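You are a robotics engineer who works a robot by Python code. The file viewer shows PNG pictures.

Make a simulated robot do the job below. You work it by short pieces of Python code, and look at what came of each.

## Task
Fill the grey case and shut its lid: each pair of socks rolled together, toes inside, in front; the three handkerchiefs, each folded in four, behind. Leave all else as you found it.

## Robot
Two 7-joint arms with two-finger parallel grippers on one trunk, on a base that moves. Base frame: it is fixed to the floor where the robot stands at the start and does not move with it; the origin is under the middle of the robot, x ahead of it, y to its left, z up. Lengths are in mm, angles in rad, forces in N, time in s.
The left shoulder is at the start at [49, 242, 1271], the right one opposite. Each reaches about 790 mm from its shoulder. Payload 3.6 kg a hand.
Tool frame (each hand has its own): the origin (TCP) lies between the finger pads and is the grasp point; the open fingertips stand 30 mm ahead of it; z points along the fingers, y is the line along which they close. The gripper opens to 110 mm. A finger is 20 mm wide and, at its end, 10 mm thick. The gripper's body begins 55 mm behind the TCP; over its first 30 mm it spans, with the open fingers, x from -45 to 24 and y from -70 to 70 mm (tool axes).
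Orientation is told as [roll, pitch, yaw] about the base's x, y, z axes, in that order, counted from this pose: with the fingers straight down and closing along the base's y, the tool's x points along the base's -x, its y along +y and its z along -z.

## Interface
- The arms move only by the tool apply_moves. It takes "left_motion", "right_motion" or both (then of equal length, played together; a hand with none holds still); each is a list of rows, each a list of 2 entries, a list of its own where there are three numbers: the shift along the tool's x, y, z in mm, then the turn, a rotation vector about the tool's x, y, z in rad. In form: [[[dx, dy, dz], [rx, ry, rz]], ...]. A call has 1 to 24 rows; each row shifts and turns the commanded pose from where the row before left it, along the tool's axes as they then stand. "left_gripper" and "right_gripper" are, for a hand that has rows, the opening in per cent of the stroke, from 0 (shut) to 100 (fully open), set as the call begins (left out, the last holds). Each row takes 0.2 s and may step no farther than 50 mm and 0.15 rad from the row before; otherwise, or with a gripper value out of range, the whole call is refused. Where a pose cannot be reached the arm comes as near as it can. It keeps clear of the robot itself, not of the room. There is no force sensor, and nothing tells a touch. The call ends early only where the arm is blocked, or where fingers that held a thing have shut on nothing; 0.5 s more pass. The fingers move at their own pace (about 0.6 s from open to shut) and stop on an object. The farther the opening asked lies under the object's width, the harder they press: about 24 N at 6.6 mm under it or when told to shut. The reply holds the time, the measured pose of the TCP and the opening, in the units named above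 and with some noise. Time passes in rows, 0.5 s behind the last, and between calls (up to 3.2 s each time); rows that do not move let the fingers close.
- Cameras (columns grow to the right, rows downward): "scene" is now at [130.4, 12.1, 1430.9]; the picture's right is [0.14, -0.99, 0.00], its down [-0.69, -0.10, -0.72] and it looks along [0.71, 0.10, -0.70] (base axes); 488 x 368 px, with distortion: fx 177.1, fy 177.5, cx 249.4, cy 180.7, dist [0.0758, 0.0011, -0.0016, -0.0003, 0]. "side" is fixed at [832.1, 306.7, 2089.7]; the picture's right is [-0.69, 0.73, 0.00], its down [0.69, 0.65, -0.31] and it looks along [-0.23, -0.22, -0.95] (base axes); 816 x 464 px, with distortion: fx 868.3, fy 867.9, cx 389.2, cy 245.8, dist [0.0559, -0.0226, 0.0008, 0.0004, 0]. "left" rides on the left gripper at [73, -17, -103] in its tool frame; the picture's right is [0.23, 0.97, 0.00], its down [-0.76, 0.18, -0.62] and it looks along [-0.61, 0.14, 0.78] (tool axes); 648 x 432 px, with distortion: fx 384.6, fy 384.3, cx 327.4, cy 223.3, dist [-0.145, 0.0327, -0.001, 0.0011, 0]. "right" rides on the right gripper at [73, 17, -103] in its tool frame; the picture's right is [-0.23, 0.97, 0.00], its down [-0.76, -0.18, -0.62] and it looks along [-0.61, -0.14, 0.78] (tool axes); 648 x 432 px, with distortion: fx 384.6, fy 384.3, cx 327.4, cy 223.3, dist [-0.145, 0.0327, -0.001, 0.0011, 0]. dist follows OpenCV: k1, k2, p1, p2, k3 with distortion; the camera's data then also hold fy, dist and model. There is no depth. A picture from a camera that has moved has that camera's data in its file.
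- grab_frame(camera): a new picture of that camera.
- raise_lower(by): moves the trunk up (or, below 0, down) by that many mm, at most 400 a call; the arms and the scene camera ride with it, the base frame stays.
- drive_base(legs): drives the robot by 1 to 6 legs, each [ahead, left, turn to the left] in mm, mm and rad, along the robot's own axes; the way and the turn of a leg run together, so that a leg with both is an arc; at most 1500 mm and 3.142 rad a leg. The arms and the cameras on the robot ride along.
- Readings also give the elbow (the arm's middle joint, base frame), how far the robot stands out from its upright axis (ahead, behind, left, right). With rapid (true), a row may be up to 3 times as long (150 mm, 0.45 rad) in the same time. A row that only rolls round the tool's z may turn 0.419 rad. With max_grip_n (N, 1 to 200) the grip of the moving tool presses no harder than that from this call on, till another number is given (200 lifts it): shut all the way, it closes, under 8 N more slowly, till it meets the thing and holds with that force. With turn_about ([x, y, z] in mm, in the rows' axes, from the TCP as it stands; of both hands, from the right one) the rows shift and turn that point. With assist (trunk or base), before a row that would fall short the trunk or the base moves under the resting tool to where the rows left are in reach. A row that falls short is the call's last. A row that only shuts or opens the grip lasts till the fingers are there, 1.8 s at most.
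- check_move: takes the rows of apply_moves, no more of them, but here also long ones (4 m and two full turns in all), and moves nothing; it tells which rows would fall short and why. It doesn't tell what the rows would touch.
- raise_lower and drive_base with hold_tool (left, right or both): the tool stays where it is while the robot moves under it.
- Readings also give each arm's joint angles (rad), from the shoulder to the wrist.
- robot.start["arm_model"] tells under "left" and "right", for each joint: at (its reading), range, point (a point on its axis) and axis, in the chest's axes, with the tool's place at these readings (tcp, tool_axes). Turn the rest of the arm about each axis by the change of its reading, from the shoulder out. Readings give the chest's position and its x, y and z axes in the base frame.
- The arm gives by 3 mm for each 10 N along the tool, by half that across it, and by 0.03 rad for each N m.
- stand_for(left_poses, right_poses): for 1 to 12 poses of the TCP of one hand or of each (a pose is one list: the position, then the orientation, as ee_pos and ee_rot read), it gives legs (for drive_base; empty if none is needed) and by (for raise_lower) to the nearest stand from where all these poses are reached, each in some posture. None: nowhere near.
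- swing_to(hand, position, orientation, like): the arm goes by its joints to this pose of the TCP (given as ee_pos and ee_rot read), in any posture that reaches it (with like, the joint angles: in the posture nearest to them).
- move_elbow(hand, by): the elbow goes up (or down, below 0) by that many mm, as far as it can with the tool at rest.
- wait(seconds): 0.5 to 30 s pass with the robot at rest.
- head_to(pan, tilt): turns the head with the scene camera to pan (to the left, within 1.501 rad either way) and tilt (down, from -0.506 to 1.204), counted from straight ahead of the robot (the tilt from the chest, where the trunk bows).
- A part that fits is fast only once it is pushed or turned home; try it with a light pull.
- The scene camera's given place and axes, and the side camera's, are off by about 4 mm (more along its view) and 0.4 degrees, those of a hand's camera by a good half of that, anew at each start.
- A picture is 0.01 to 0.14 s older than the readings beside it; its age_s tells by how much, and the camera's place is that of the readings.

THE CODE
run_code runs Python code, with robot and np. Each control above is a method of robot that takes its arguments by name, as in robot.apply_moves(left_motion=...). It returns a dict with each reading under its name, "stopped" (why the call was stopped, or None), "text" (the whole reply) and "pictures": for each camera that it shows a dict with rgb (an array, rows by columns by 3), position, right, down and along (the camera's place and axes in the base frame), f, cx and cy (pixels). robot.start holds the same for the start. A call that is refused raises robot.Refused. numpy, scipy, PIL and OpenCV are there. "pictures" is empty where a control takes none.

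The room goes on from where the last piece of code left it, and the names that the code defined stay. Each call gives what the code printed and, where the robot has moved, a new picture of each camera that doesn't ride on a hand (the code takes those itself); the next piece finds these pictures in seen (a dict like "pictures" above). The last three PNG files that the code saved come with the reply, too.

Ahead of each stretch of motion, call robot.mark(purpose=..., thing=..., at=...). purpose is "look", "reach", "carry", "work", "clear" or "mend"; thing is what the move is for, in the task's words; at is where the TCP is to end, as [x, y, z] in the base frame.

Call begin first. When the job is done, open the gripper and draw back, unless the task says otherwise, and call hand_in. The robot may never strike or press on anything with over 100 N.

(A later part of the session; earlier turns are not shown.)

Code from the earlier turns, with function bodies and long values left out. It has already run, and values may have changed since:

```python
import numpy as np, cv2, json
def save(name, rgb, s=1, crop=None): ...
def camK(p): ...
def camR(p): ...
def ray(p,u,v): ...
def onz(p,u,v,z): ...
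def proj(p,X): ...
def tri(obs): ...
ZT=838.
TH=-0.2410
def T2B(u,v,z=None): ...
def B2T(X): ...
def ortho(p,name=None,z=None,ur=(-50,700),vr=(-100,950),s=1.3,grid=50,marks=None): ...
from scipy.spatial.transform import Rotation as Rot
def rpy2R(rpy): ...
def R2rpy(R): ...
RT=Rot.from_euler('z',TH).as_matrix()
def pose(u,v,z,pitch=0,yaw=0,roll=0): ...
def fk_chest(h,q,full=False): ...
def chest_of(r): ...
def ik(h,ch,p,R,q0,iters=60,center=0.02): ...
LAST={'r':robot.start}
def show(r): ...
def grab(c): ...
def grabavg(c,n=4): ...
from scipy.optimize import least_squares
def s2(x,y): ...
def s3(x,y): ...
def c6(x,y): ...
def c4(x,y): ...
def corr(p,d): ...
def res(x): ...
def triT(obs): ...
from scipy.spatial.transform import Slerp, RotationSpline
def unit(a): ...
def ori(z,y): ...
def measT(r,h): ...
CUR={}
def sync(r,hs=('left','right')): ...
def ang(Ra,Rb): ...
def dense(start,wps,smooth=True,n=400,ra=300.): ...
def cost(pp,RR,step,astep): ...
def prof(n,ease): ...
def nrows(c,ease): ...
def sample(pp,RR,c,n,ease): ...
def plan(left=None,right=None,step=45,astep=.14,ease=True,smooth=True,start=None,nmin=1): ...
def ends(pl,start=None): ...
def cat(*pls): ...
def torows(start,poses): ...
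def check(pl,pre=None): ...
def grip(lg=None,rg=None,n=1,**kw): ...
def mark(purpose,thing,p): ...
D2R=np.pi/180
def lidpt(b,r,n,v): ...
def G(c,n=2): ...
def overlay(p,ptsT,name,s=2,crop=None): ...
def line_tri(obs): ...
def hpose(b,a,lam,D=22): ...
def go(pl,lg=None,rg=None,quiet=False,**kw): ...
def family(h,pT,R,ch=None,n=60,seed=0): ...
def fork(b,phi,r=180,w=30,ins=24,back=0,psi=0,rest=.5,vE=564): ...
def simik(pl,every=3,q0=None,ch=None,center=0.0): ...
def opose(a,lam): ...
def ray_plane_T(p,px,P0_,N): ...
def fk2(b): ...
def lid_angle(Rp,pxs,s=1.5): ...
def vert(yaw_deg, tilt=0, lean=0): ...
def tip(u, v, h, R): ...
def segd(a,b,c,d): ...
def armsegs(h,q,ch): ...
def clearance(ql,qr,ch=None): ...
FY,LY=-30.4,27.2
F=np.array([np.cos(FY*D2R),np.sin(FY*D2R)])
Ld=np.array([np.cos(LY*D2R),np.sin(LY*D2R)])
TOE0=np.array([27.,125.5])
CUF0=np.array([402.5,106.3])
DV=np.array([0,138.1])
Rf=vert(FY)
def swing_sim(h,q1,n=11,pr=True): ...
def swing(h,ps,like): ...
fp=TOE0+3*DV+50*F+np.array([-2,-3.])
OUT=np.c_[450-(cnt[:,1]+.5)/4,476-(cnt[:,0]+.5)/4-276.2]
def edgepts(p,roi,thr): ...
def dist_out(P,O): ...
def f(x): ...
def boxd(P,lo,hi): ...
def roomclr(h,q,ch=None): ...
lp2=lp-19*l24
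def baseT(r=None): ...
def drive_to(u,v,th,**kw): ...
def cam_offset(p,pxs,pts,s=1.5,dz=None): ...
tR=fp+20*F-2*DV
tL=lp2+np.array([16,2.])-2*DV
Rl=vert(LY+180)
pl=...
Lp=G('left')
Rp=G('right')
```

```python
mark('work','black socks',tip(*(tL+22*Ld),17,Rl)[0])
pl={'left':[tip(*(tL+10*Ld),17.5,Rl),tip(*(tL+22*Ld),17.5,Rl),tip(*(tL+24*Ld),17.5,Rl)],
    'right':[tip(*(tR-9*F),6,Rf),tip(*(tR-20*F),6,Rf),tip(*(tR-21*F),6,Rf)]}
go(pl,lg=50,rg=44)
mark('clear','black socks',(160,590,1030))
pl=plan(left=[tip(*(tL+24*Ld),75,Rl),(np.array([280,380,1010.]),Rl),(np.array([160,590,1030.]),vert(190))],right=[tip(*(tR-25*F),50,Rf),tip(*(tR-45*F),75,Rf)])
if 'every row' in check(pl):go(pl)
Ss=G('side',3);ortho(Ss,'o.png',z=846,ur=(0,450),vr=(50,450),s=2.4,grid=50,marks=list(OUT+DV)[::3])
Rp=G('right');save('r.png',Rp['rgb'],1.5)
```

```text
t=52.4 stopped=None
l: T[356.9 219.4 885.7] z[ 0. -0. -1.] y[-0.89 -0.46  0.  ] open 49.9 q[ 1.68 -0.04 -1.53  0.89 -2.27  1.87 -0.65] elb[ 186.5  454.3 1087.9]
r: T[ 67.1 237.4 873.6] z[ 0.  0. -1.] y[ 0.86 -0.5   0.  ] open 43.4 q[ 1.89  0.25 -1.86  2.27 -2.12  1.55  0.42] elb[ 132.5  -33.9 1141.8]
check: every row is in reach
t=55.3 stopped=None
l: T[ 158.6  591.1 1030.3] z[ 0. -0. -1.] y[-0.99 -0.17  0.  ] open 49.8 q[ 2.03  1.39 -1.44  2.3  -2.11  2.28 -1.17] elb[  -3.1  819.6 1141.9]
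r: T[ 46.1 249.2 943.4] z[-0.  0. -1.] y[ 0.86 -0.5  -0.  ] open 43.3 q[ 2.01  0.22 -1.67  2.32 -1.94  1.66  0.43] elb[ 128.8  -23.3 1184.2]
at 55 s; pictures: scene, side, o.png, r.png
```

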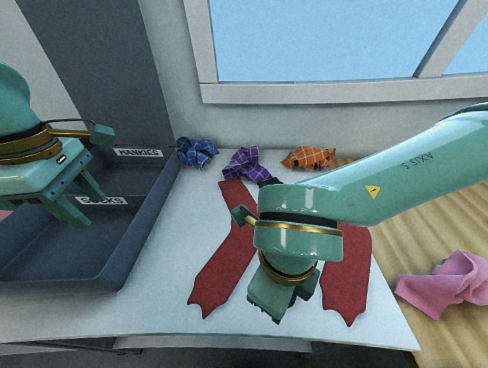

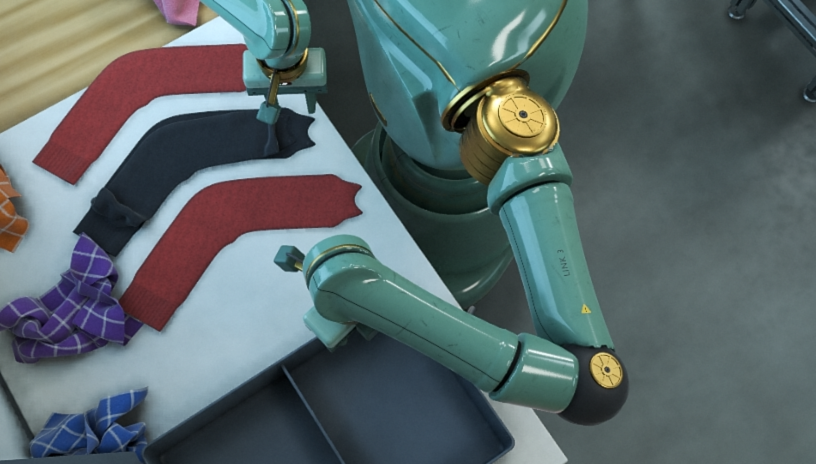

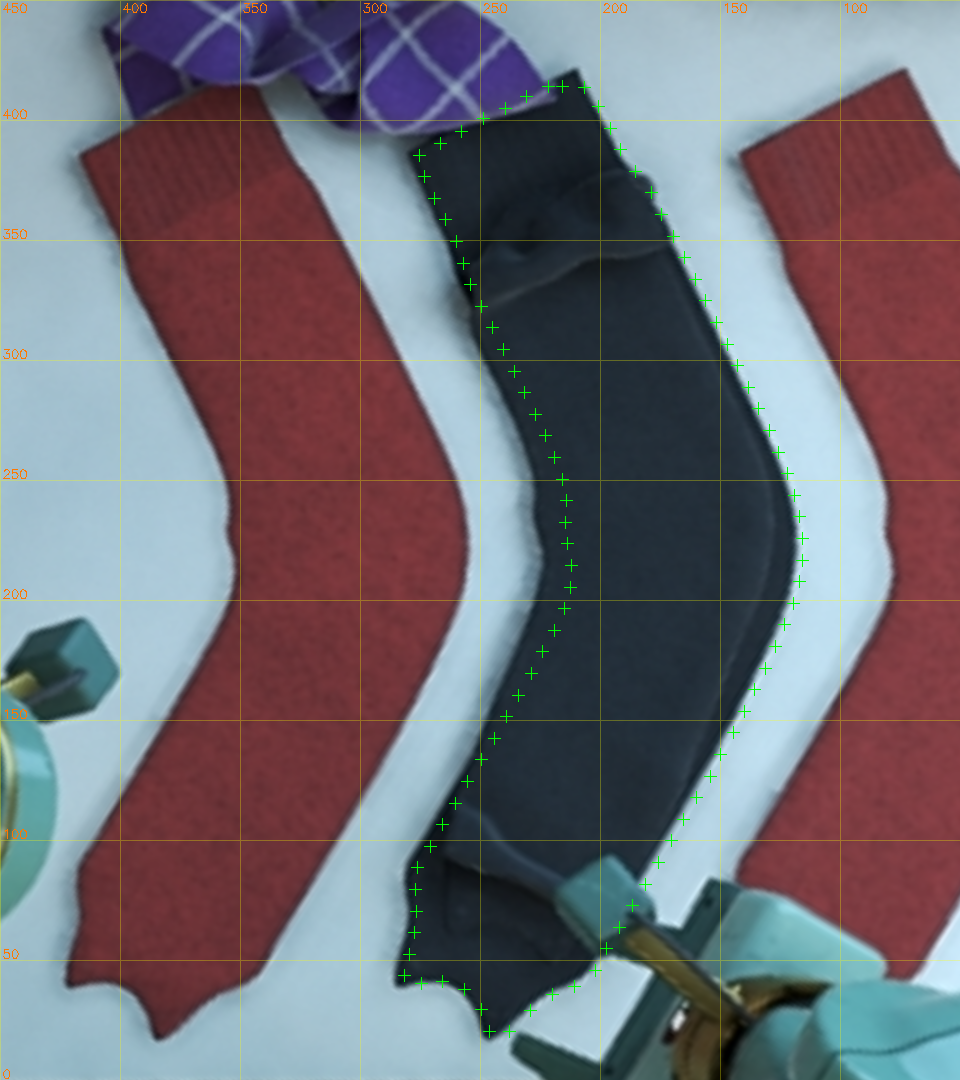

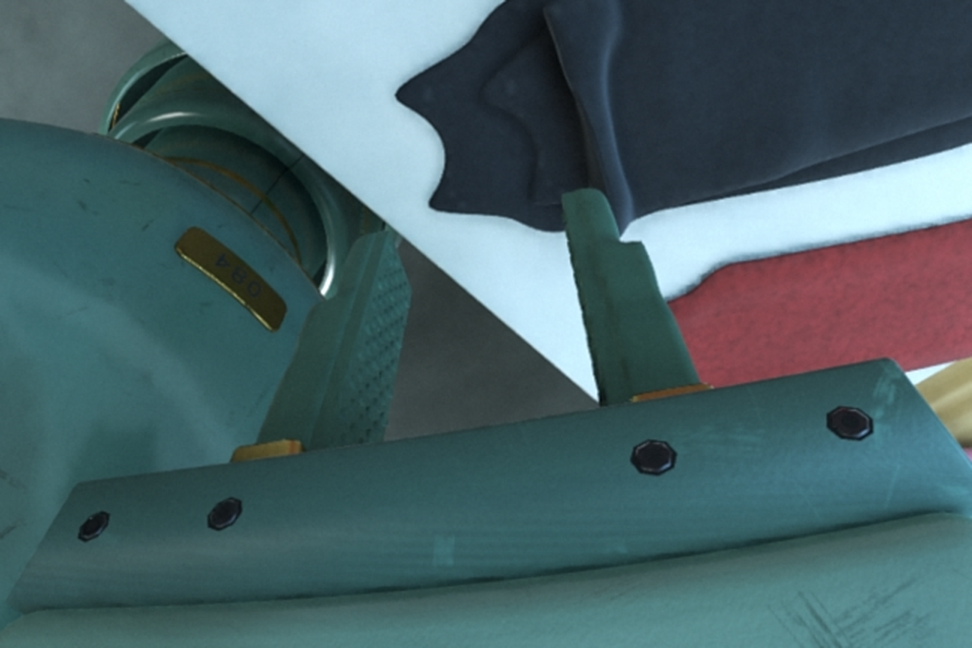

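```python
def enh(rgb,lo=15,hi=95):
    return (np.clip((rgb.astype(float)-lo)/(hi-lo),0,1)**.9*255).astype(np.uint8)
Ss=G('side',12);Se=dict(Ss);Se['rgb']=enh(Ss['rgb'])
ortho(Se,'o.png',z=848,ur=(270,440),vr=(130,310),s=5,grid=0)
Rp=G('right',6);save('r.png',enh(Rp['rgb'],20,120),3,(230,0,560,200))
```

```text
at 55 s; pictures: o.png, r.png
```

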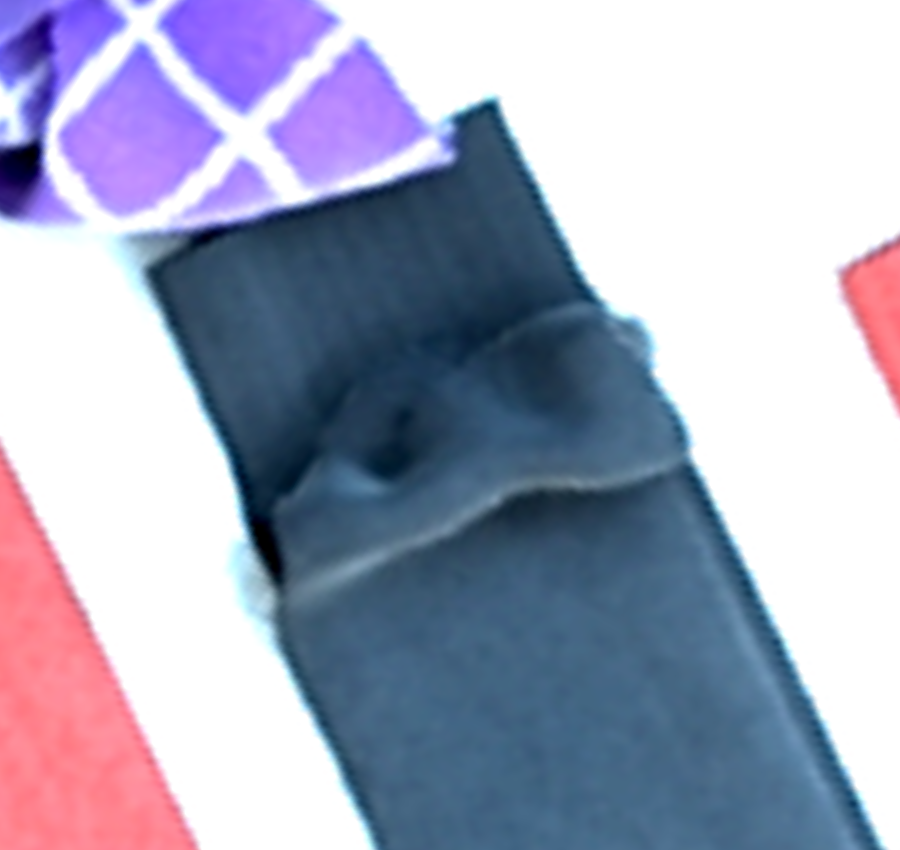

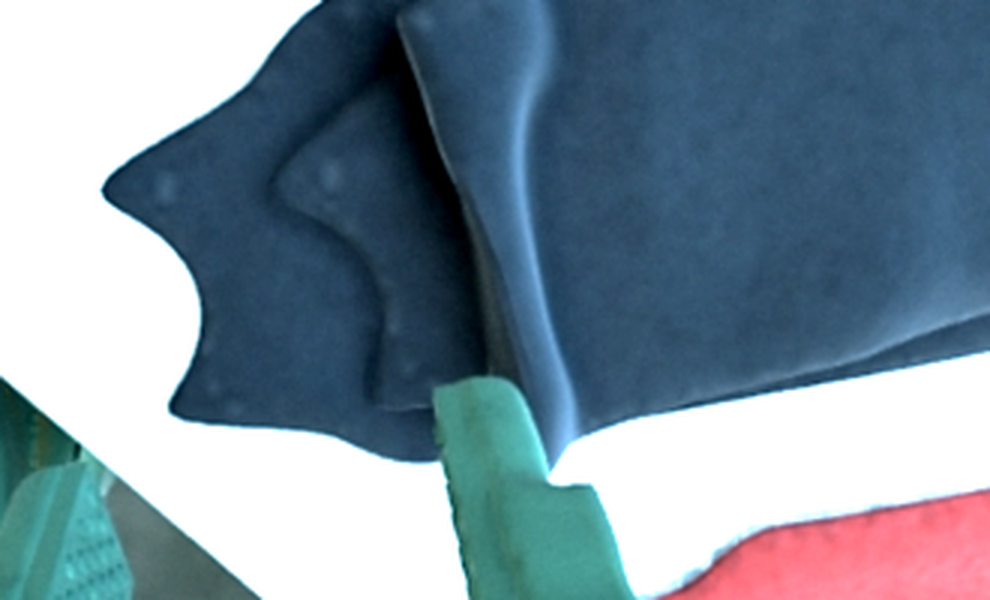

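```python
OFF={'right':np.array([3.5,-3.8,-1.0]),'left':np.array([-6.,11,-11.])}
def tp(h,u,v,ht,R):  # true fingertip centre -> told TCP
    p,R=tip(u,v,ht,R);return (p-OFF[h],R)
def dirv(a):return np.array([np.cos(a*D2R),np.sin(a*D2R)])
def flip_path(h,P,yaw,D,H,h0,he,t0,t1,yaw1=None,n=9,side=0):
    yaw1=yaw if yaw1 is None else yaw1;d=dirv((yaw+yaw1)/2);out=[]
    for t in np.linspace(0,1,n+1)[1:]:
        x=D*(1-np.cos(np.pi*t))/2;z=H*np.sin(np.pi*t)+h0+(he-h0)*t
        out.append(tp(h,*(np.array(P)+x*d+side*t*np.array([-d[1],d[0]])),z,vert(yaw+(yaw1-yaw)*t,t0+(t1-t0)*t)))
    return out
P1=TOE0+DV+21*F
Rg=vert(FY,7)
pl=plan(right=[tp('right',*P1,30,Rg),tp('right',*P1,8,Rg)],step=30);pl['right']+=[tp('right',*P1,2.5,Rg)]
mark('reach','toes of the black socks',pl['right'][-1][0])
if 'every row' in check(pl):
    go(pl,rg=46)
    Rp=G('right');save('r.png',enh(Rp['rgb'],15,170),1.5)
    mark('work','black socks',tp('right',*(P1+55*F),22,vert(FY,-48))[0])
    go({'right':[tp('right',*P1,1.5,vert(FY,4))]},rg=0)
    Rp=G('right');save('r2.png',enh(Rp['rgb'],15,170),1.5)
```

```text
check: right hand would fall short: row 2, 3, 4, 5 (row 2: the arm would meet the robot's body; short by 21.0 mm and 0.052 rad; the last pose is in reach with the trunk moved by 50.0 mm; with assist the robot looks for a place from which the rows are in reach)
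at 55 s; pictures: scene, side
```

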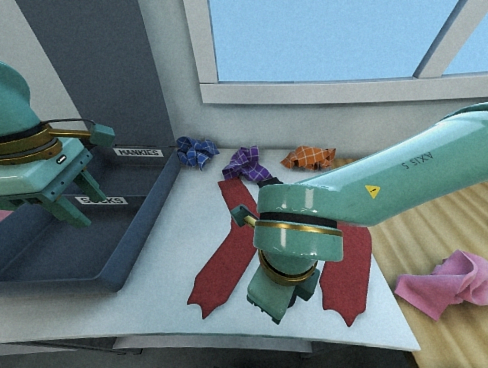

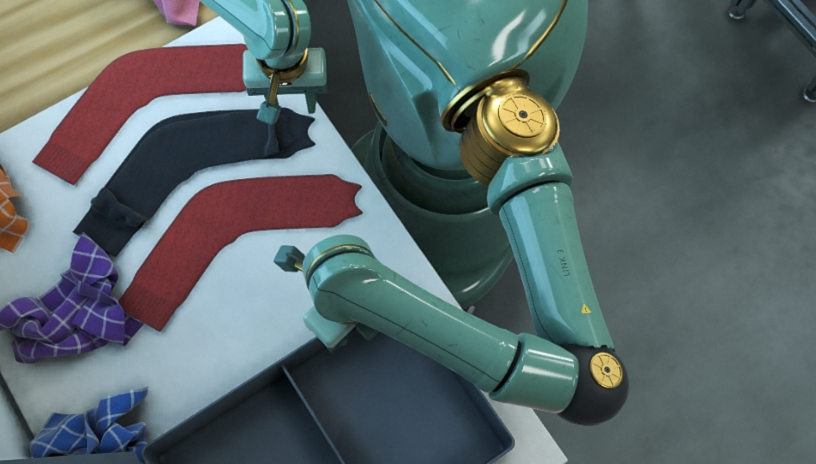

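```python
def chest_at(u,v,th,dz=0):
    # dz relative to the present 1123.7 height
    pitch=0.212-0.00086*dz;fw=76-0.305*dz
    Rz=Rot.from_euler('z',TH+th).as_matrix();P=T2B(u,v,1123.7+dz)+Rz@np.array([fw,0,0])
    return P,Rz@Rot.from_euler('y',pitch).as_matrix()
QN=[1.9,.3,-1.7,1.7,-2,1.6,0]
def reach(h,ps,ch,seed=None):
    best=None
    for q7 in ([0,-2,2] if seed is None else [seed[6]]):
        q0=list(QN if seed is None else seed);q0[6]=q7
        q,e,ea,pts=ik(h,ch,T2B(*ps[0]),RT@ps[1],q0,iters=60,center=0.01)
        if best is None or e+ea*200<best[1]+best[2]*200-.5:best=(q,e,ea,pts)
    q,e,ea,pts=best
    return f"{h[0]} {ps[0].round()} err {e:.1f} {ea:.2f} q{q.round(2)} elb{B2T(pts[3]).round()}"
c2=chest_at(-295,299,-.115)
print(reach('right',tp('right',*P1,2,vert(FY,7)),c2))
print(reach('right',tp('right',70,240,2,vert(FY,25)),c2))
print(reach('right',tp('right',200,175,25,vert(0,-48)),c2))
print(reach('right',tp('right',230,175,25,vert(25,-48)),c2))
print(reach('left',tp('left',*(TOE0+25*F),2,vert(FY+180)),c2))
print(reach('right',tp('right',*(CUF0-25*Ld),2,vert(LY)),c2))
print(reach('left',tp('left',160,640,20,vert(180)),c2))
print(reach('left',tp('left',220,190,2,vert(207)),c2))
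```

```text
r [ 38. 259. 871.] err 0.0 0.00 q[ 1.93  0.11 -1.9   2.15 -2.16  1.58  0.42] elb[  80.    5. 1157.]
r [ 56. 250. 868.] err 0.0 0.00 q[ 2.06 -0.07 -2.04  2.16 -2.33  1.67  0.6 ] elb[  76.   62. 1193.]
r [219. 179. 884.] err 14.3 0.25 q[ 1.67 -0.3  -2.55  0.15 -1.82  2.84 -2.79] elb[  71.  123. 1064.]
r [247. 188. 884.] err 20.7 0.18 q[ 1.76 -0.33 -2.42  0.3  -1.84  2.66 -2.73] elb[  72.  134. 1092.]
l [ 55. 102. 881.] err 0.0 0.00 q[ 1.86 -0.29 -1.8   1.46 -1.93  1.58 -0.73] elb[ 102.  380. 1137.]
r [377.  99. 871.] err 6.4 0.01 q[ 1.71 -0.14 -1.98  0.12 -1.71  1.73 -2.44] elb[  81.   84. 1086.]
l [166. 629. 899.] err 0.0 0.00 q[ 1.91  1.38 -1.81  2.08 -2.15  1.75 -1.3 ] elb[ -52.  817. 1124.]
l [226. 179. 881.] err 0.0 0.00 q[ 1.83 -0.06 -1.81  1.17 -1.92  1.63 -0.26] elb[ 130.  446. 1126.]
at 55 s; pictures: none, as the robot has not moved
```

```python
mark('reach','toes of the black socks',tp('right',*P1,2.5,Rg)[0])
drive_to(-283,302,-0.115)
pl=plan(right=[tp('right',*P1,30,Rg),tp('right',*P1,8,Rg)],step=30);pl['right']+=[tp('right',*P1,2.5,Rg)]
fl={'right':flip_path('right',P1,FY,55,24,1.5,22,4,-48)}
if 'every row' in check(cat(pl,fl)):
    go(pl,rg=46)
    Rp=G('right');save('r.png',enh(Rp['rgb'],15,170),1.5)
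    mark('work','black socks',fl['right'][-1][0])
    go({'right':[tp('right',*P1,1.5,vert(FY,4))]},rg=0)
    Rp=G('right');save('r2.png',enh(Rp['rgb'],15,170),1.5)
```

```text
t=56.8 stopped=None
l: T[ 115.4  591.6 1030.1] z[-0. -0. -1.] y[-0.99 -0.17  0.  ] open 49.8 q[ 2.03  1.38 -1.44  2.3  -2.11  2.28 -1.17] elb[ -44.7  820.8 1142.1]
r: T[  2.1 249.9 943.4] z[-0.  0. -1.] y[ 0.86 -0.51 -0.  ] open 43.3 q[ 2.01  0.22 -1.68  2.32 -1.94  1.66  0.43] elb[  84.5  -23.  1184.1]
base [-2.822e+02  3.014e+02 -1.070e-01]
check: every row is in reach
t=58.3 stopped=None
l: T[ 116.   591.5 1030. ] z[-0. -0. -1.] y[-0.99 -0.17  0.  ] open 49.8 q[ 2.03  1.38 -1.44  2.3  -2.11  2.28 -1.17] elb[ -44.7  820.8 1142.1]
r: T[ 39.6 258.5 870.9] z[ 0.11 -0.06 -0.99] y[ 0.86 -0.5   0.12] open 46.3 q[ 1.94  0.11 -1.89  2.2  -2.17  1.59  0.47] elb[  95.2    8.6 1157.1]
t=59.1 stopped=None
l: T[ 115.8  591.7 1029.9] z[-0. -0. -1.] y[-0.99 -0.17  0.  ] open 49.8 q[ 2.03  1.38 -1.44  2.3  -2.11  2.28 -1.17] elb[ -44.7  820.8 1142.1]
r: T[ 40.3 258.  870. ] z[ 0.06 -0.04 -1.  ] y[ 0.86 -0.51  0.07] open 0.0 q[ 1.92  0.15 -1.88  2.18 -2.14  1.57  0.43] elb[  94.2   -2.9 1149.9]
at 59 s; pictures: scene, side, r.png, r2.png
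```

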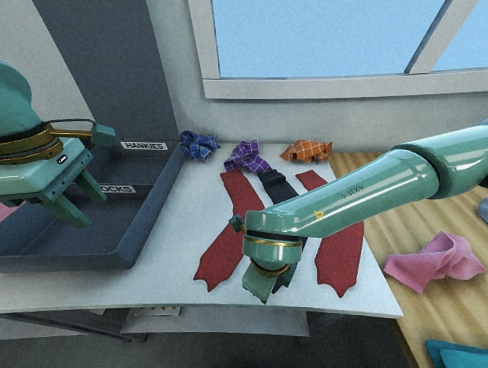

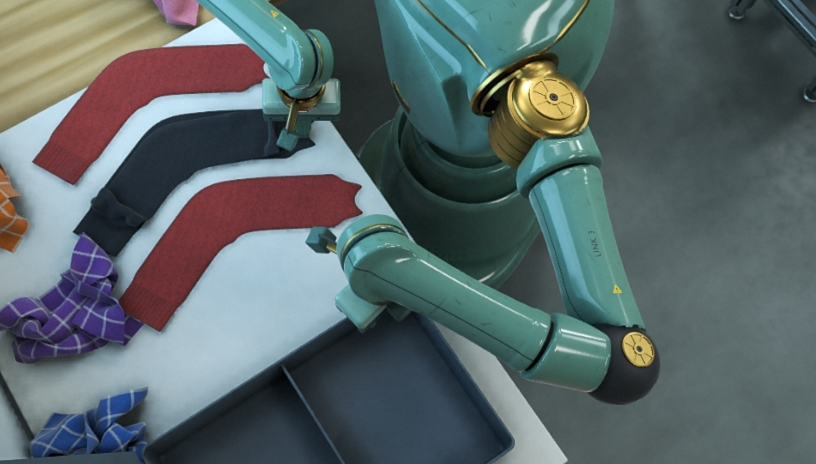

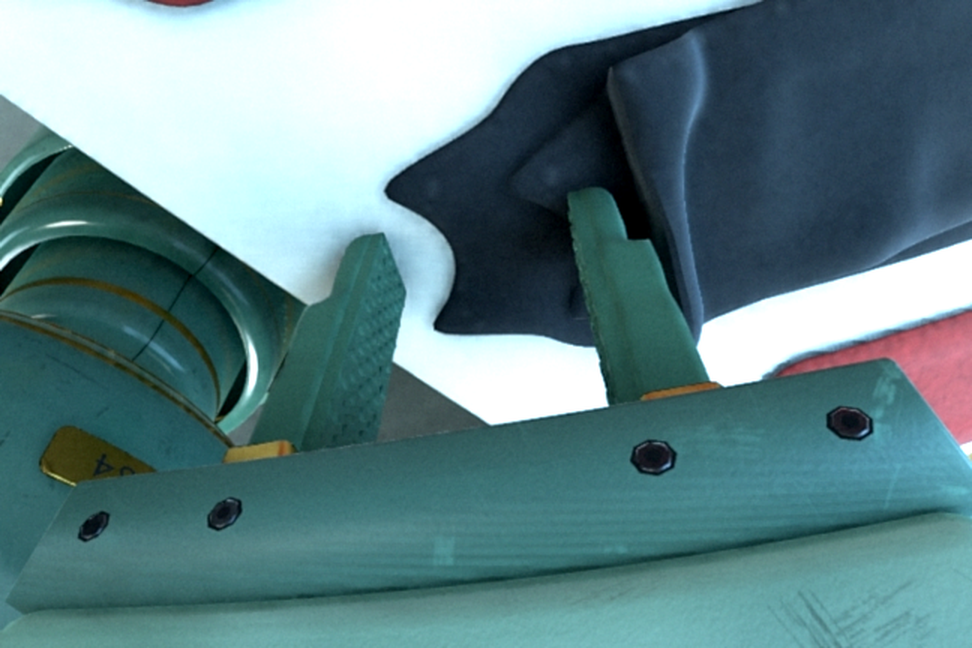

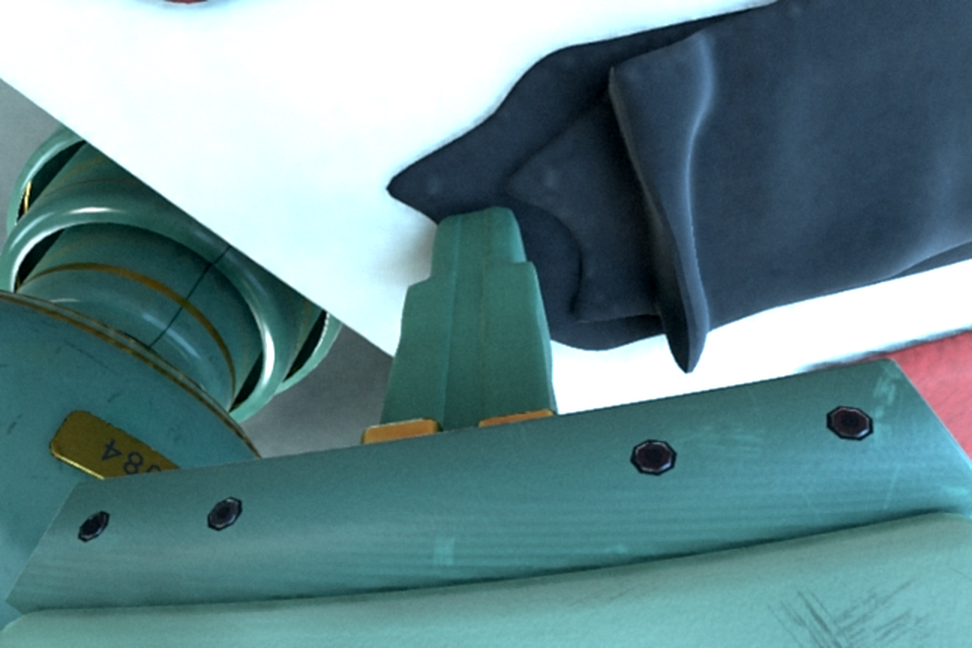

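```python
def px2T(h,p,px,z,s=1.5):
    # true table point seen at px by hand camera h
    q=dict(p);q['position']=np.array(p['position'])+RT@OFF[h]
    return ray_plane_T(q,(px[0]/s-.5,px[1]/s-.5),[0,0,z],np.array([0,0,1.]))
def GH(h,n=3):
    p=grabavg(h,n);p['position']=np.array(p['position'])+RT@OFF[h];return p
for nm,px,z in(('tip',(388,187),841),('top tip',(508,182),844),('top notch',(580,255),844),('pleat',(660,230),850)):
    X=px2T('right',Rp,px,z);print(nm,X.round(1),'s',((X[:2]-TOE0-DV)@F).round(1),'w',((X[:2]-TOE0-DV)@[-F[1],F[0]]).round(1))
P1=TOE0+DV+32*F;Rg=vert(FY,0)
pl={'right':[tp('right',*(TOE0+DV+23*F),11,vert(FY,2)),tp('right',*(TOE0+DV+29*F),18,Rg),tp('right',*P1,12,Rg),tp('right',*P1,3,Rg),tp('right',*P1,-2,Rg)]}
mark('mend','toes of the black socks',pl['right'][-1][0])
go({'right':pl['right'][:1]},quiet=True) if False else None
go(pl,rg=44)
Rp=G('right');save('r.png',enh(Rp['rgb'],15,170),1.5)
```

```text
tip [ 38.  283.4 841. ] s -0.5 w 22.6
top tip [ 60.  264.4 844. ] s 28.1 w 17.4
top notch [ 59.6 236.  844. ] s 42.1 w -7.3
pleat [ 79.7 230.7 850. ] s 62.1 w -1.8
t=60.5 stopped=None
l: T[ 115.7  591.4 1030. ] z[-0. -0. -1.] y[-0.99 -0.17  0.  ] open 49.8 q[ 2.03  1.38 -1.44  2.3  -2.11  2.28 -1.17] elb[ -44.6  820.8 1143.2]
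r: T[ 51.1 251.7 870. ] z[ 0.01 -0.   -1.  ] y[ 0.86 -0.51  0.01] open 44.4 q[ 1.89  0.21 -1.87  2.15 -2.09  1.53  0.34] elb[  90.6  -22.4 1144. ]
  dev right [0.  0.5 3. ] 0.009
at 60 s; pictures: scene, side, r.png
```

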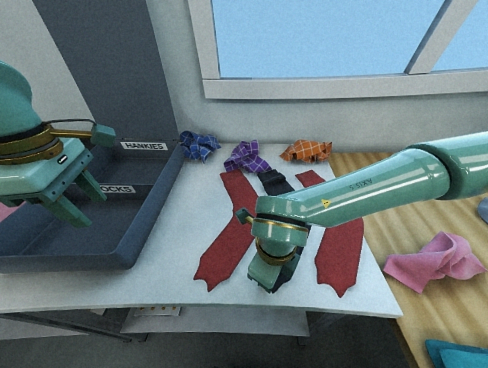

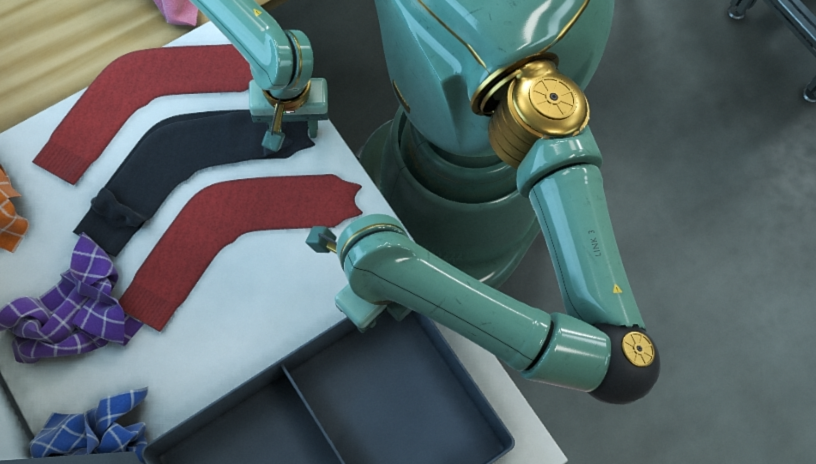

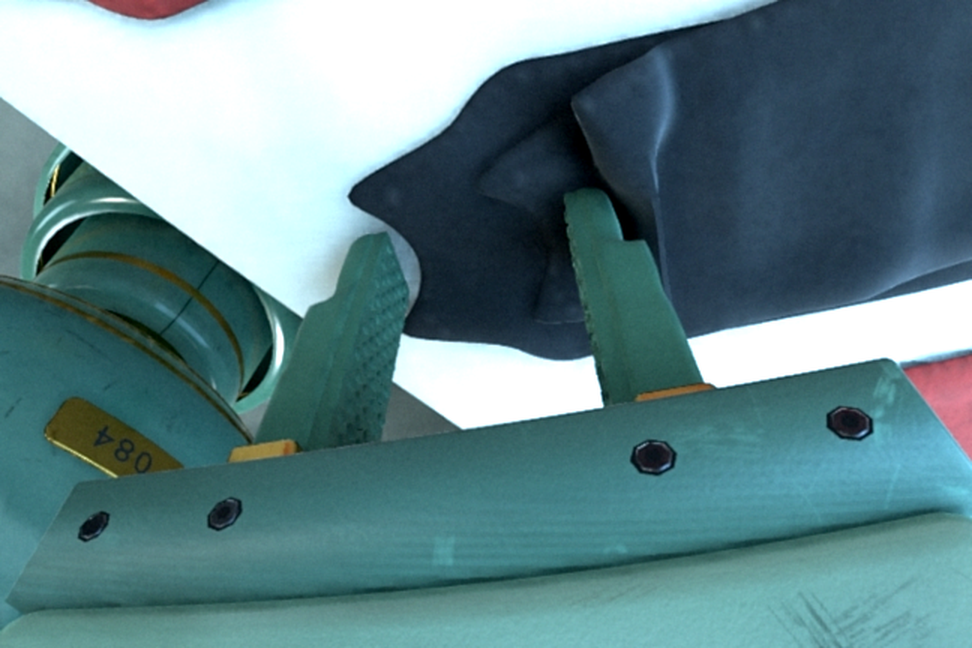

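```python
go({'right':[tp('right',*P1,-2,vert(FY,1.8))]},quiet=True)
grip(rg=0)
Rp=G('right');save('r2.png',enh(Rp['rgb'],15,170),1.5)
```

```text
dev right [0.5 0.3 2.1] 0.01
t=61.5 stopped=None
l: T[ 115.7  591.5 1030. ] z[-0. -0. -1.] y[-0.99 -0.17  0.  ] open 49.8 q[ 2.03  1.38 -1.44  2.3  -2.11  2.28 -1.17] elb[ -44.7  820.9 1142.1]
r: T[ 51.  252.4 870.1] z[ 0.03 -0.02 -1.  ] y[ 0.86 -0.5   0.04] open 3.8 q[ 1.91  0.19 -1.88  2.16 -2.11  1.54  0.36] elb[  92.1  -16.  1146.9]
  dev right [0.8 0.7 3.1] 0.008
at 62 s; pictures: scene, side, r2.png
```

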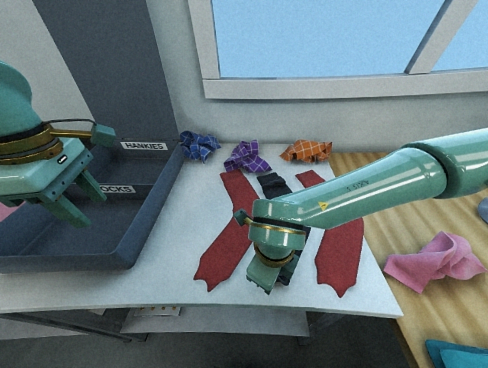

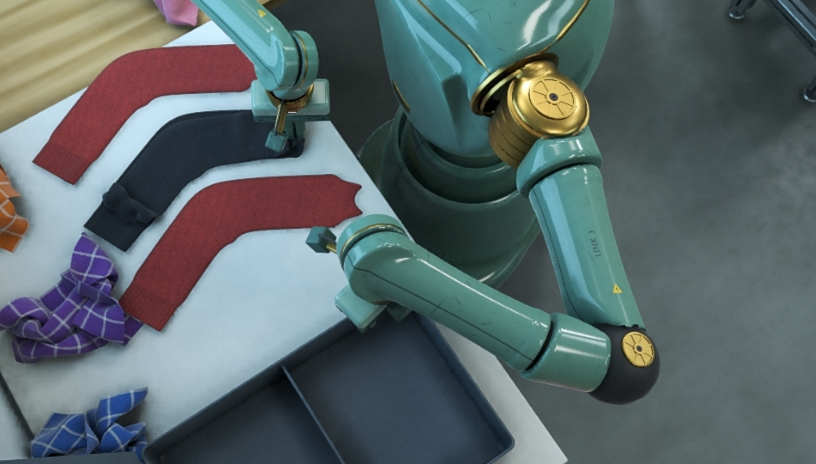

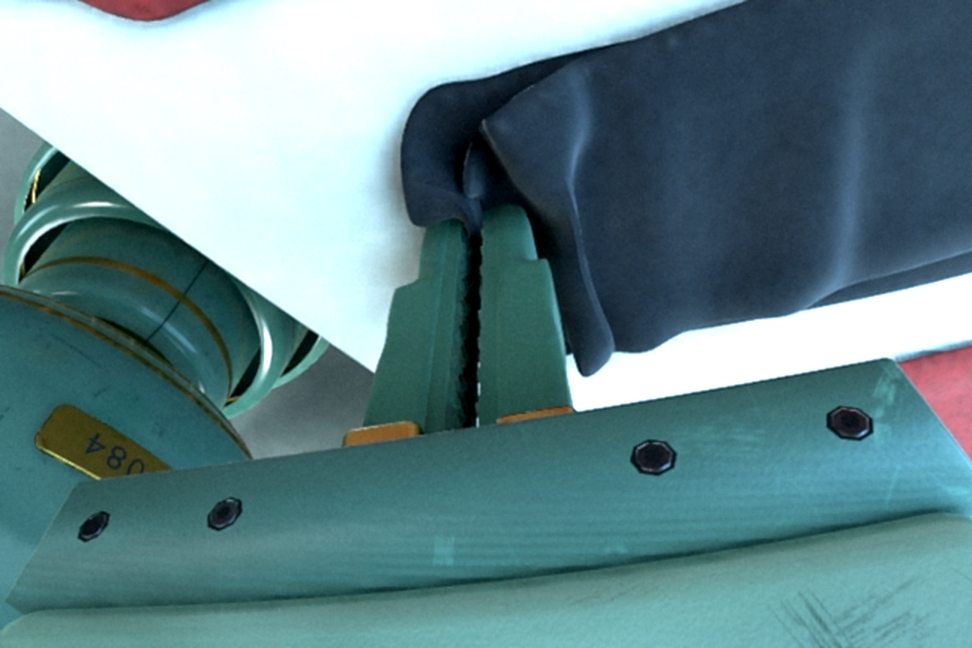

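```python
fl=plan(right=flip_path('right',P1,FY,56,24,1.5,20,2,-48),step=25,astep=.13,smooth=False)
print(len(fl['right']))
mark('work','black socks',fl['right'][-1][0])
if 'every row' in check(fl):
    go(fl)
    Rp=G('right');save('r2.png',enh(Rp['rgb'],15,170),1.5)
    Ss=G('side',6);Se=dict(Ss);Se['rgb']=enh(Ss['rgb'],15,130);ortho(Se,'o.png',z=850,ur=(0,200),vr=(120,340),s=4,grid=50)
```

```text
8
check: every row is in reach
t=63.8 stopped=None
l: T[ 115.9  591.5 1030.1] z[-0. -0. -1.] y[-0.99 -0.17  0.  ] open 49.8 q[ 2.03  1.38 -1.44  2.3  -2.11  2.28 -1.17] elb[ -44.7  820.5 1143. ]
r: T[119.2 212.  878.9] z[-0.64  0.38 -0.67] y[ 0.58 -0.34 -0.74] open 3.6 q[ 1.64  0.42 -1.72  1.52 -1.38  1.74 -0.72] elb[  67.2  -82.5 1070.9]
at 64 s; pictures: scene, side, r2.png, o.png
```

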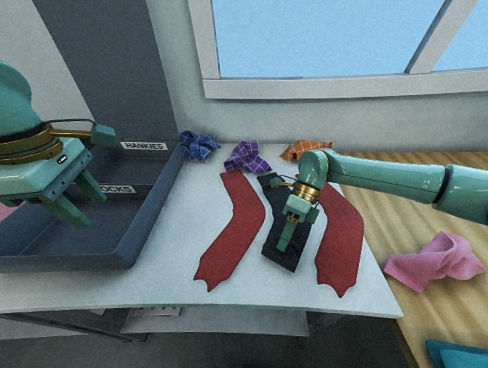

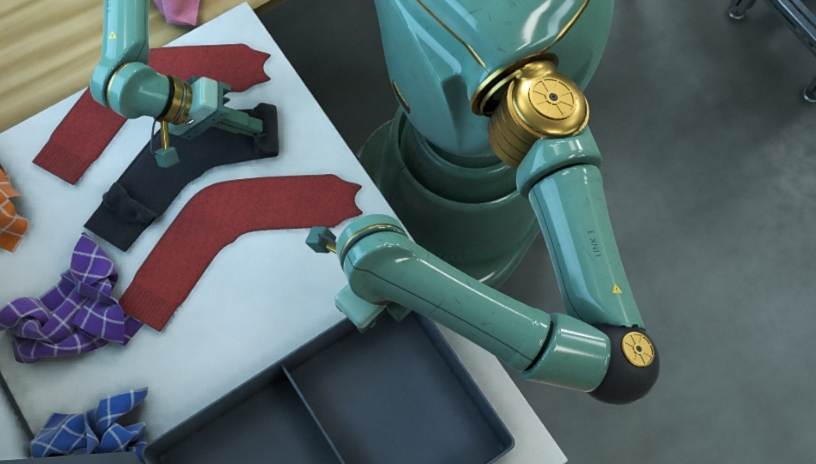

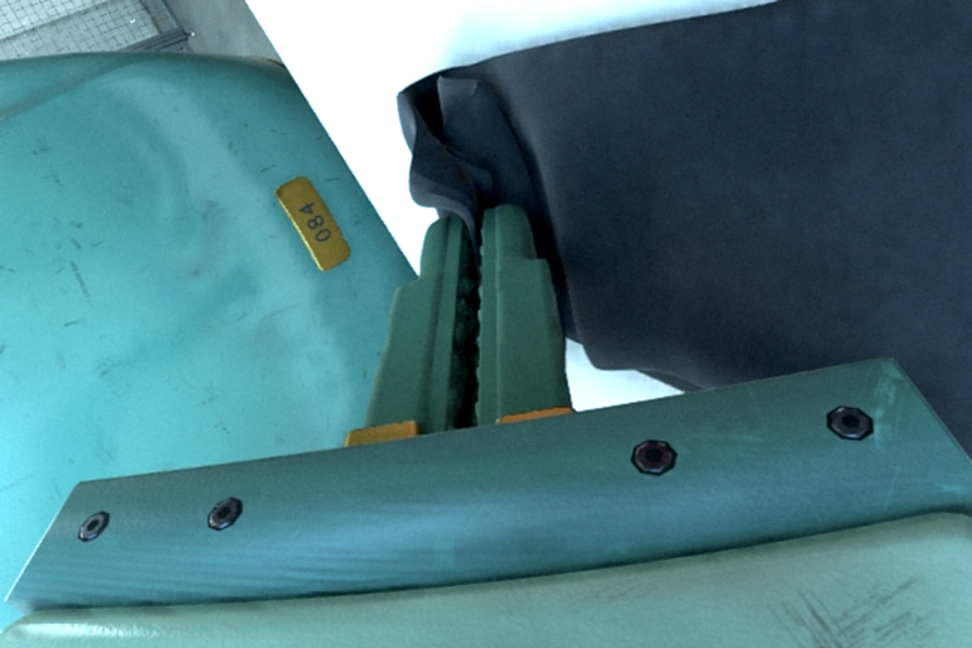

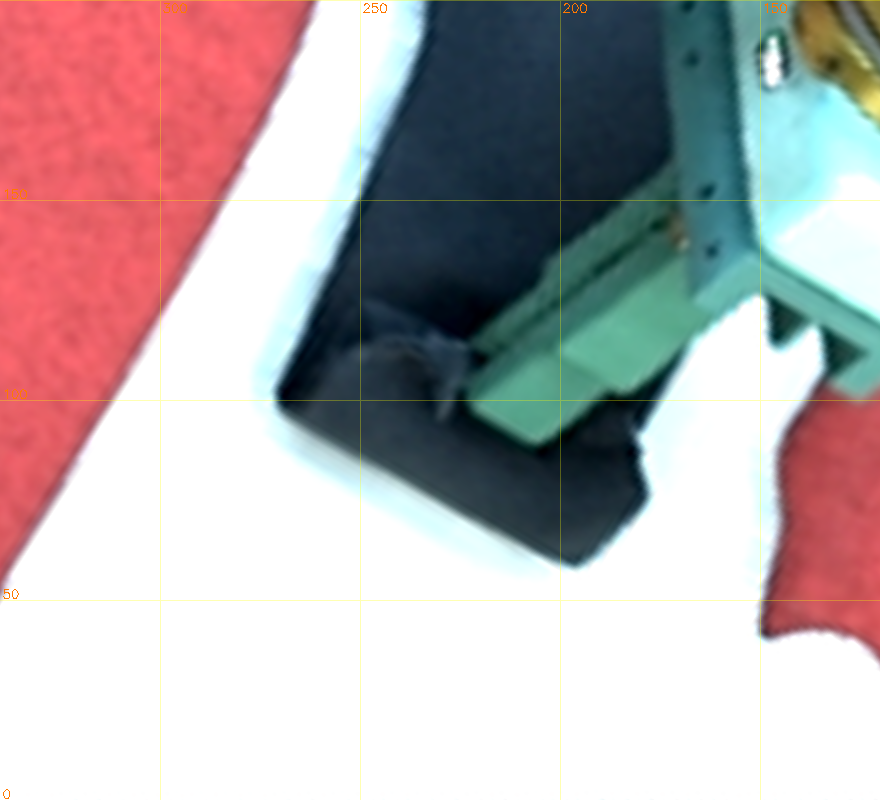

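```python
def release_path(h,hoverP,hoverH,Rh,out=24):
    p,R=CUR[h];a=p-out*R[:,2]
    Rm=Slerp([0,1],Rot.from_matrix([R,Rh]))(.35).as_matrix()
    tipa=a+30*R[:,2]+OFF[h]
    mid=tp(h,*(tipa[:2]*.75+.25*np.array(hoverP)),max(tipa[2]-ZT+14,hoverH),Rm)
    return [(a,R),mid,tp(h,*hoverP,hoverH,Rh)]
def views(h,ur,vr,z=850,hi=150):
    Ss=G('side',6);Se=dict(Ss);Se['rgb']=enh(Ss['rgb'],12,hi);ortho(Se,'o.png',z=z,ur=ur,vr=vr,s=3.2,grid=25)
    Hp=GH(h,3);save('r.png',enh(Hp['rgb'],12,hi+20),1.5);return Ss,Hp
E2=np.array([79.5,233.5])
pl=plan(right=release_path('right',E2+10*F,50,vert(FY,10)),step=35)
print(len(pl['right']))
if 'every row' in check(pl):
    go(pl,rg=16);Ss,Hp=views('right',(0,260),(100,360))
```

```text
9
check: every row is in reach
t=66.0 stopped=None
l: T[ 116.   591.5 1029.9] z[-0. -0. -1.] y[-0.99 -0.17  0.  ] open 49.8 q[ 2.03  1.38 -1.44  2.3  -2.11  2.28 -1.17] elb[ -44.6  820.8 1141.9]
r: T[ 80.5 234.3 918.3] z[ 0.16 -0.09 -0.98] y[ 0.85 -0.5   0.18] open 15.6 q[ 2.06  0.22 -1.85  2.17 -2.09  1.63  0.3 ] elb[  81.4  -22.8 1196.1]
at 66 s; pictures: scene, side, o.png, r.png
```

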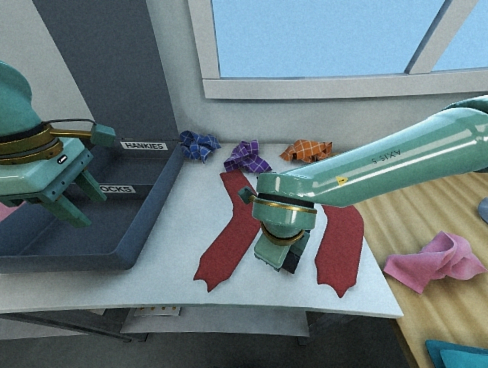

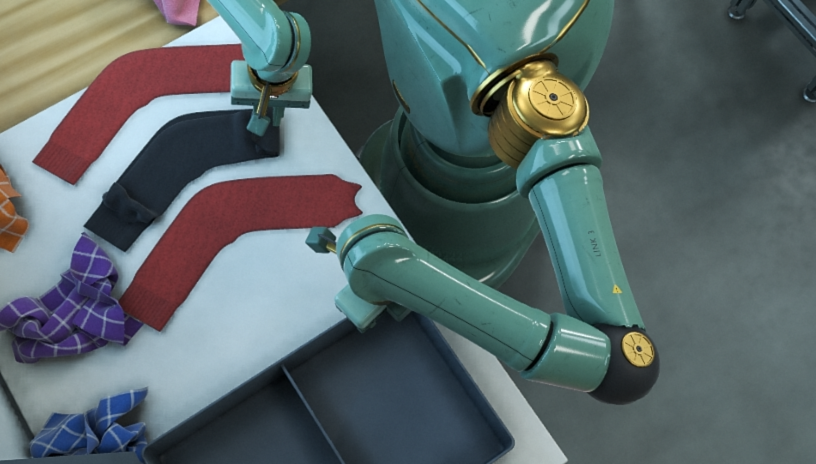

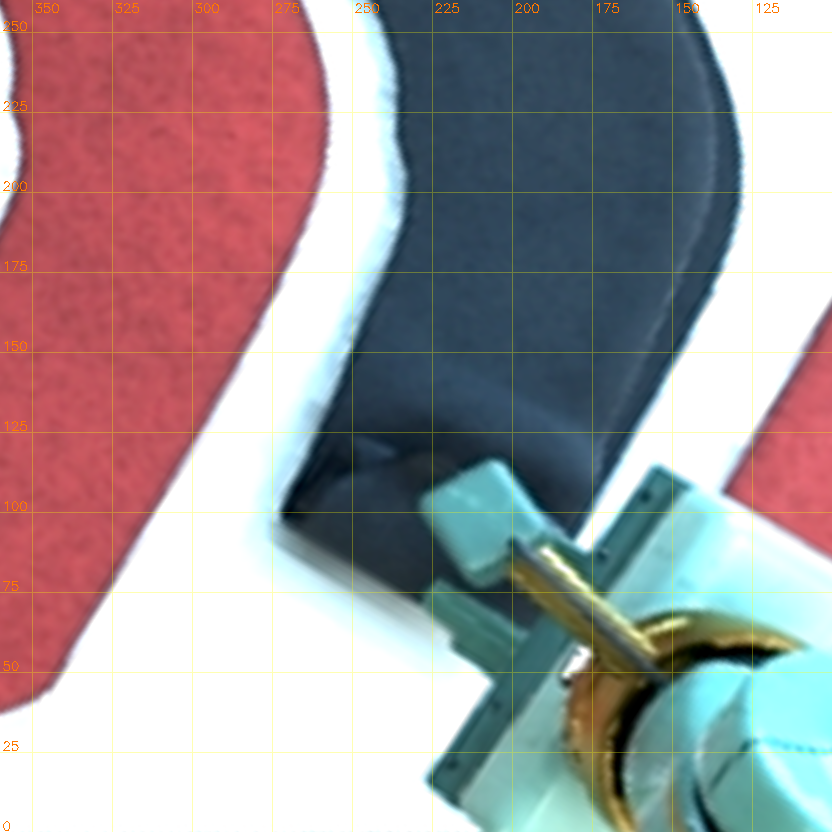

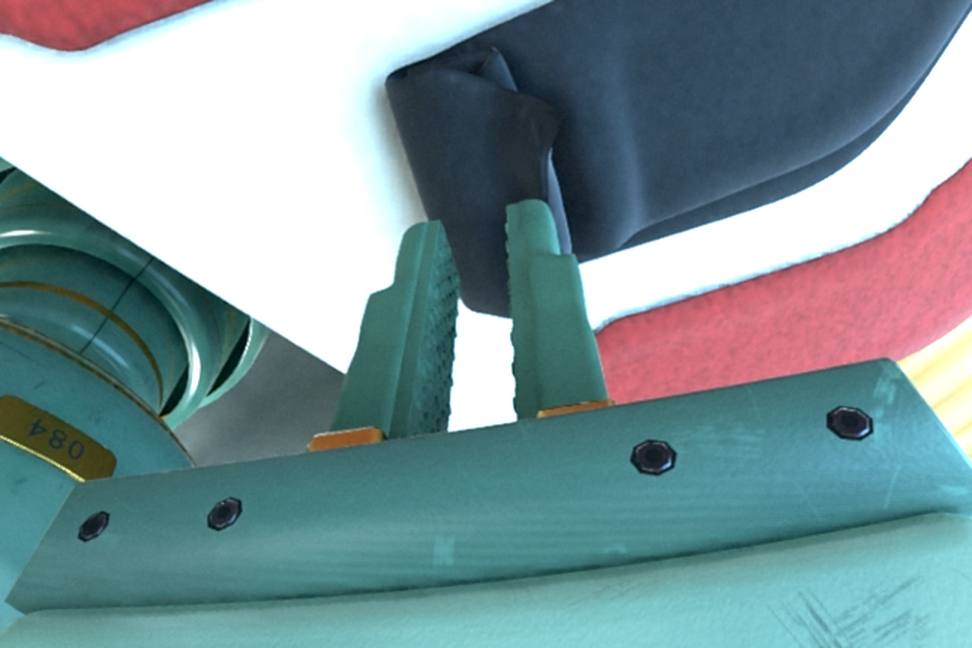

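```python
def P_(p,px,z,s=1.5):return ray_plane_T(p,(px[0]/s-.5,px[1]/s-.5),[0,0,z],np.array([0,0,1.]))
a=P_(Hp,(386,79),845);b=P_(Hp,(463,305),845);print(a.round(1),b.round(1),P_(Hp,(555,170),855).round(1))
E=(a+b)[:2]/2;d=b-a;yaw=np.degrees(np.arctan2(d[1],d[0]))+90;print(E,yaw)
def pinch_pose(h,E,yaw,w,tilt,behind=4,hr=0.):
    # rear finger's inner tip corner stands 'behind' mm behind the fold, its lowest point hr over the table
    t=tilt*D2R;low=hr+7*np.sin(t)
    P=np.array(E)+(-behind+w/2*np.cos(t))*dirv(yaw);ht=low+w/2*np.sin(t)
    return P,ht,vert(yaw,tilt)
P2,h2,Rg=pinch_pose('right',E,yaw,34,25,hr=-1.5)
pl=plan(right=[tp('right',*(P2-6*dirv(yaw)),h2+22,Rg),tp('right',*(P2-2*dirv(yaw)),h2+5,Rg)],step=25);pl['right']+=[tp('right',*P2,h2,Rg)]
mark('reach','black socks',pl['right'][-1][0])
if 'every row' in check(pl):
    go(pl,rg=34)
    Hp=GH('right');save('r.png',enh(Hp['rgb'],15,170),1.5)
    mark('work','black socks',pl['right'][-1][0])
    grip(rg=0)
    Hp=GH('right');save('r2.png',enh(Hp['rgb'],15,170),1.5)
```

```text
[ 94.7 269.5 845. ] [ 53.3 196.7 845. ] [111.4 215.1 855. ]
[ 74.00079472 233.14094748] -29.593070813593997
check: every row is in reach
t=67.7 stopped=None
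l: T[ 115.8  591.6 1030.1] z[-0. -0. -1.] y[-0.99 -0.17  0.  ] open 49.8 q[ 2.03  1.38 -1.44  2.3  -2.11  2.28 -1.17] elb[ -44.4  820.5 1143. ]
r: T[ 69.6 238.2 875.6] z[ 0.37 -0.21 -0.9 ] y[ 0.79 -0.45  0.43] open 33.2 q[ 2.07 -0.01 -2.02  2.22 -2.36  1.71  0.57] elb[  90.4   45.4 1194.9]
t=68.3 stopped=None
l: T[ 115.9  591.5 1029.9] z[-0. -0. -1.] y[-0.99 -0.17  0.  ] open 49.8 q[ 2.03  1.38 -1.44  2.3  -2.11  2.28 -1.17] elb[ -44.5  820.6 1141.9]
r: T[ 69.7 237.2 874. ] z[ 0.37 -0.21 -0.9 ] y[ 0.79 -0.45  0.43] open 3.5 q[ 2.07 -0.01 -2.02  2.22 -2.36  1.7   0.57] elb[  90.5   44.5 1194.1]
at 68 s; pictures: scene, side, r.png, r2.png
```

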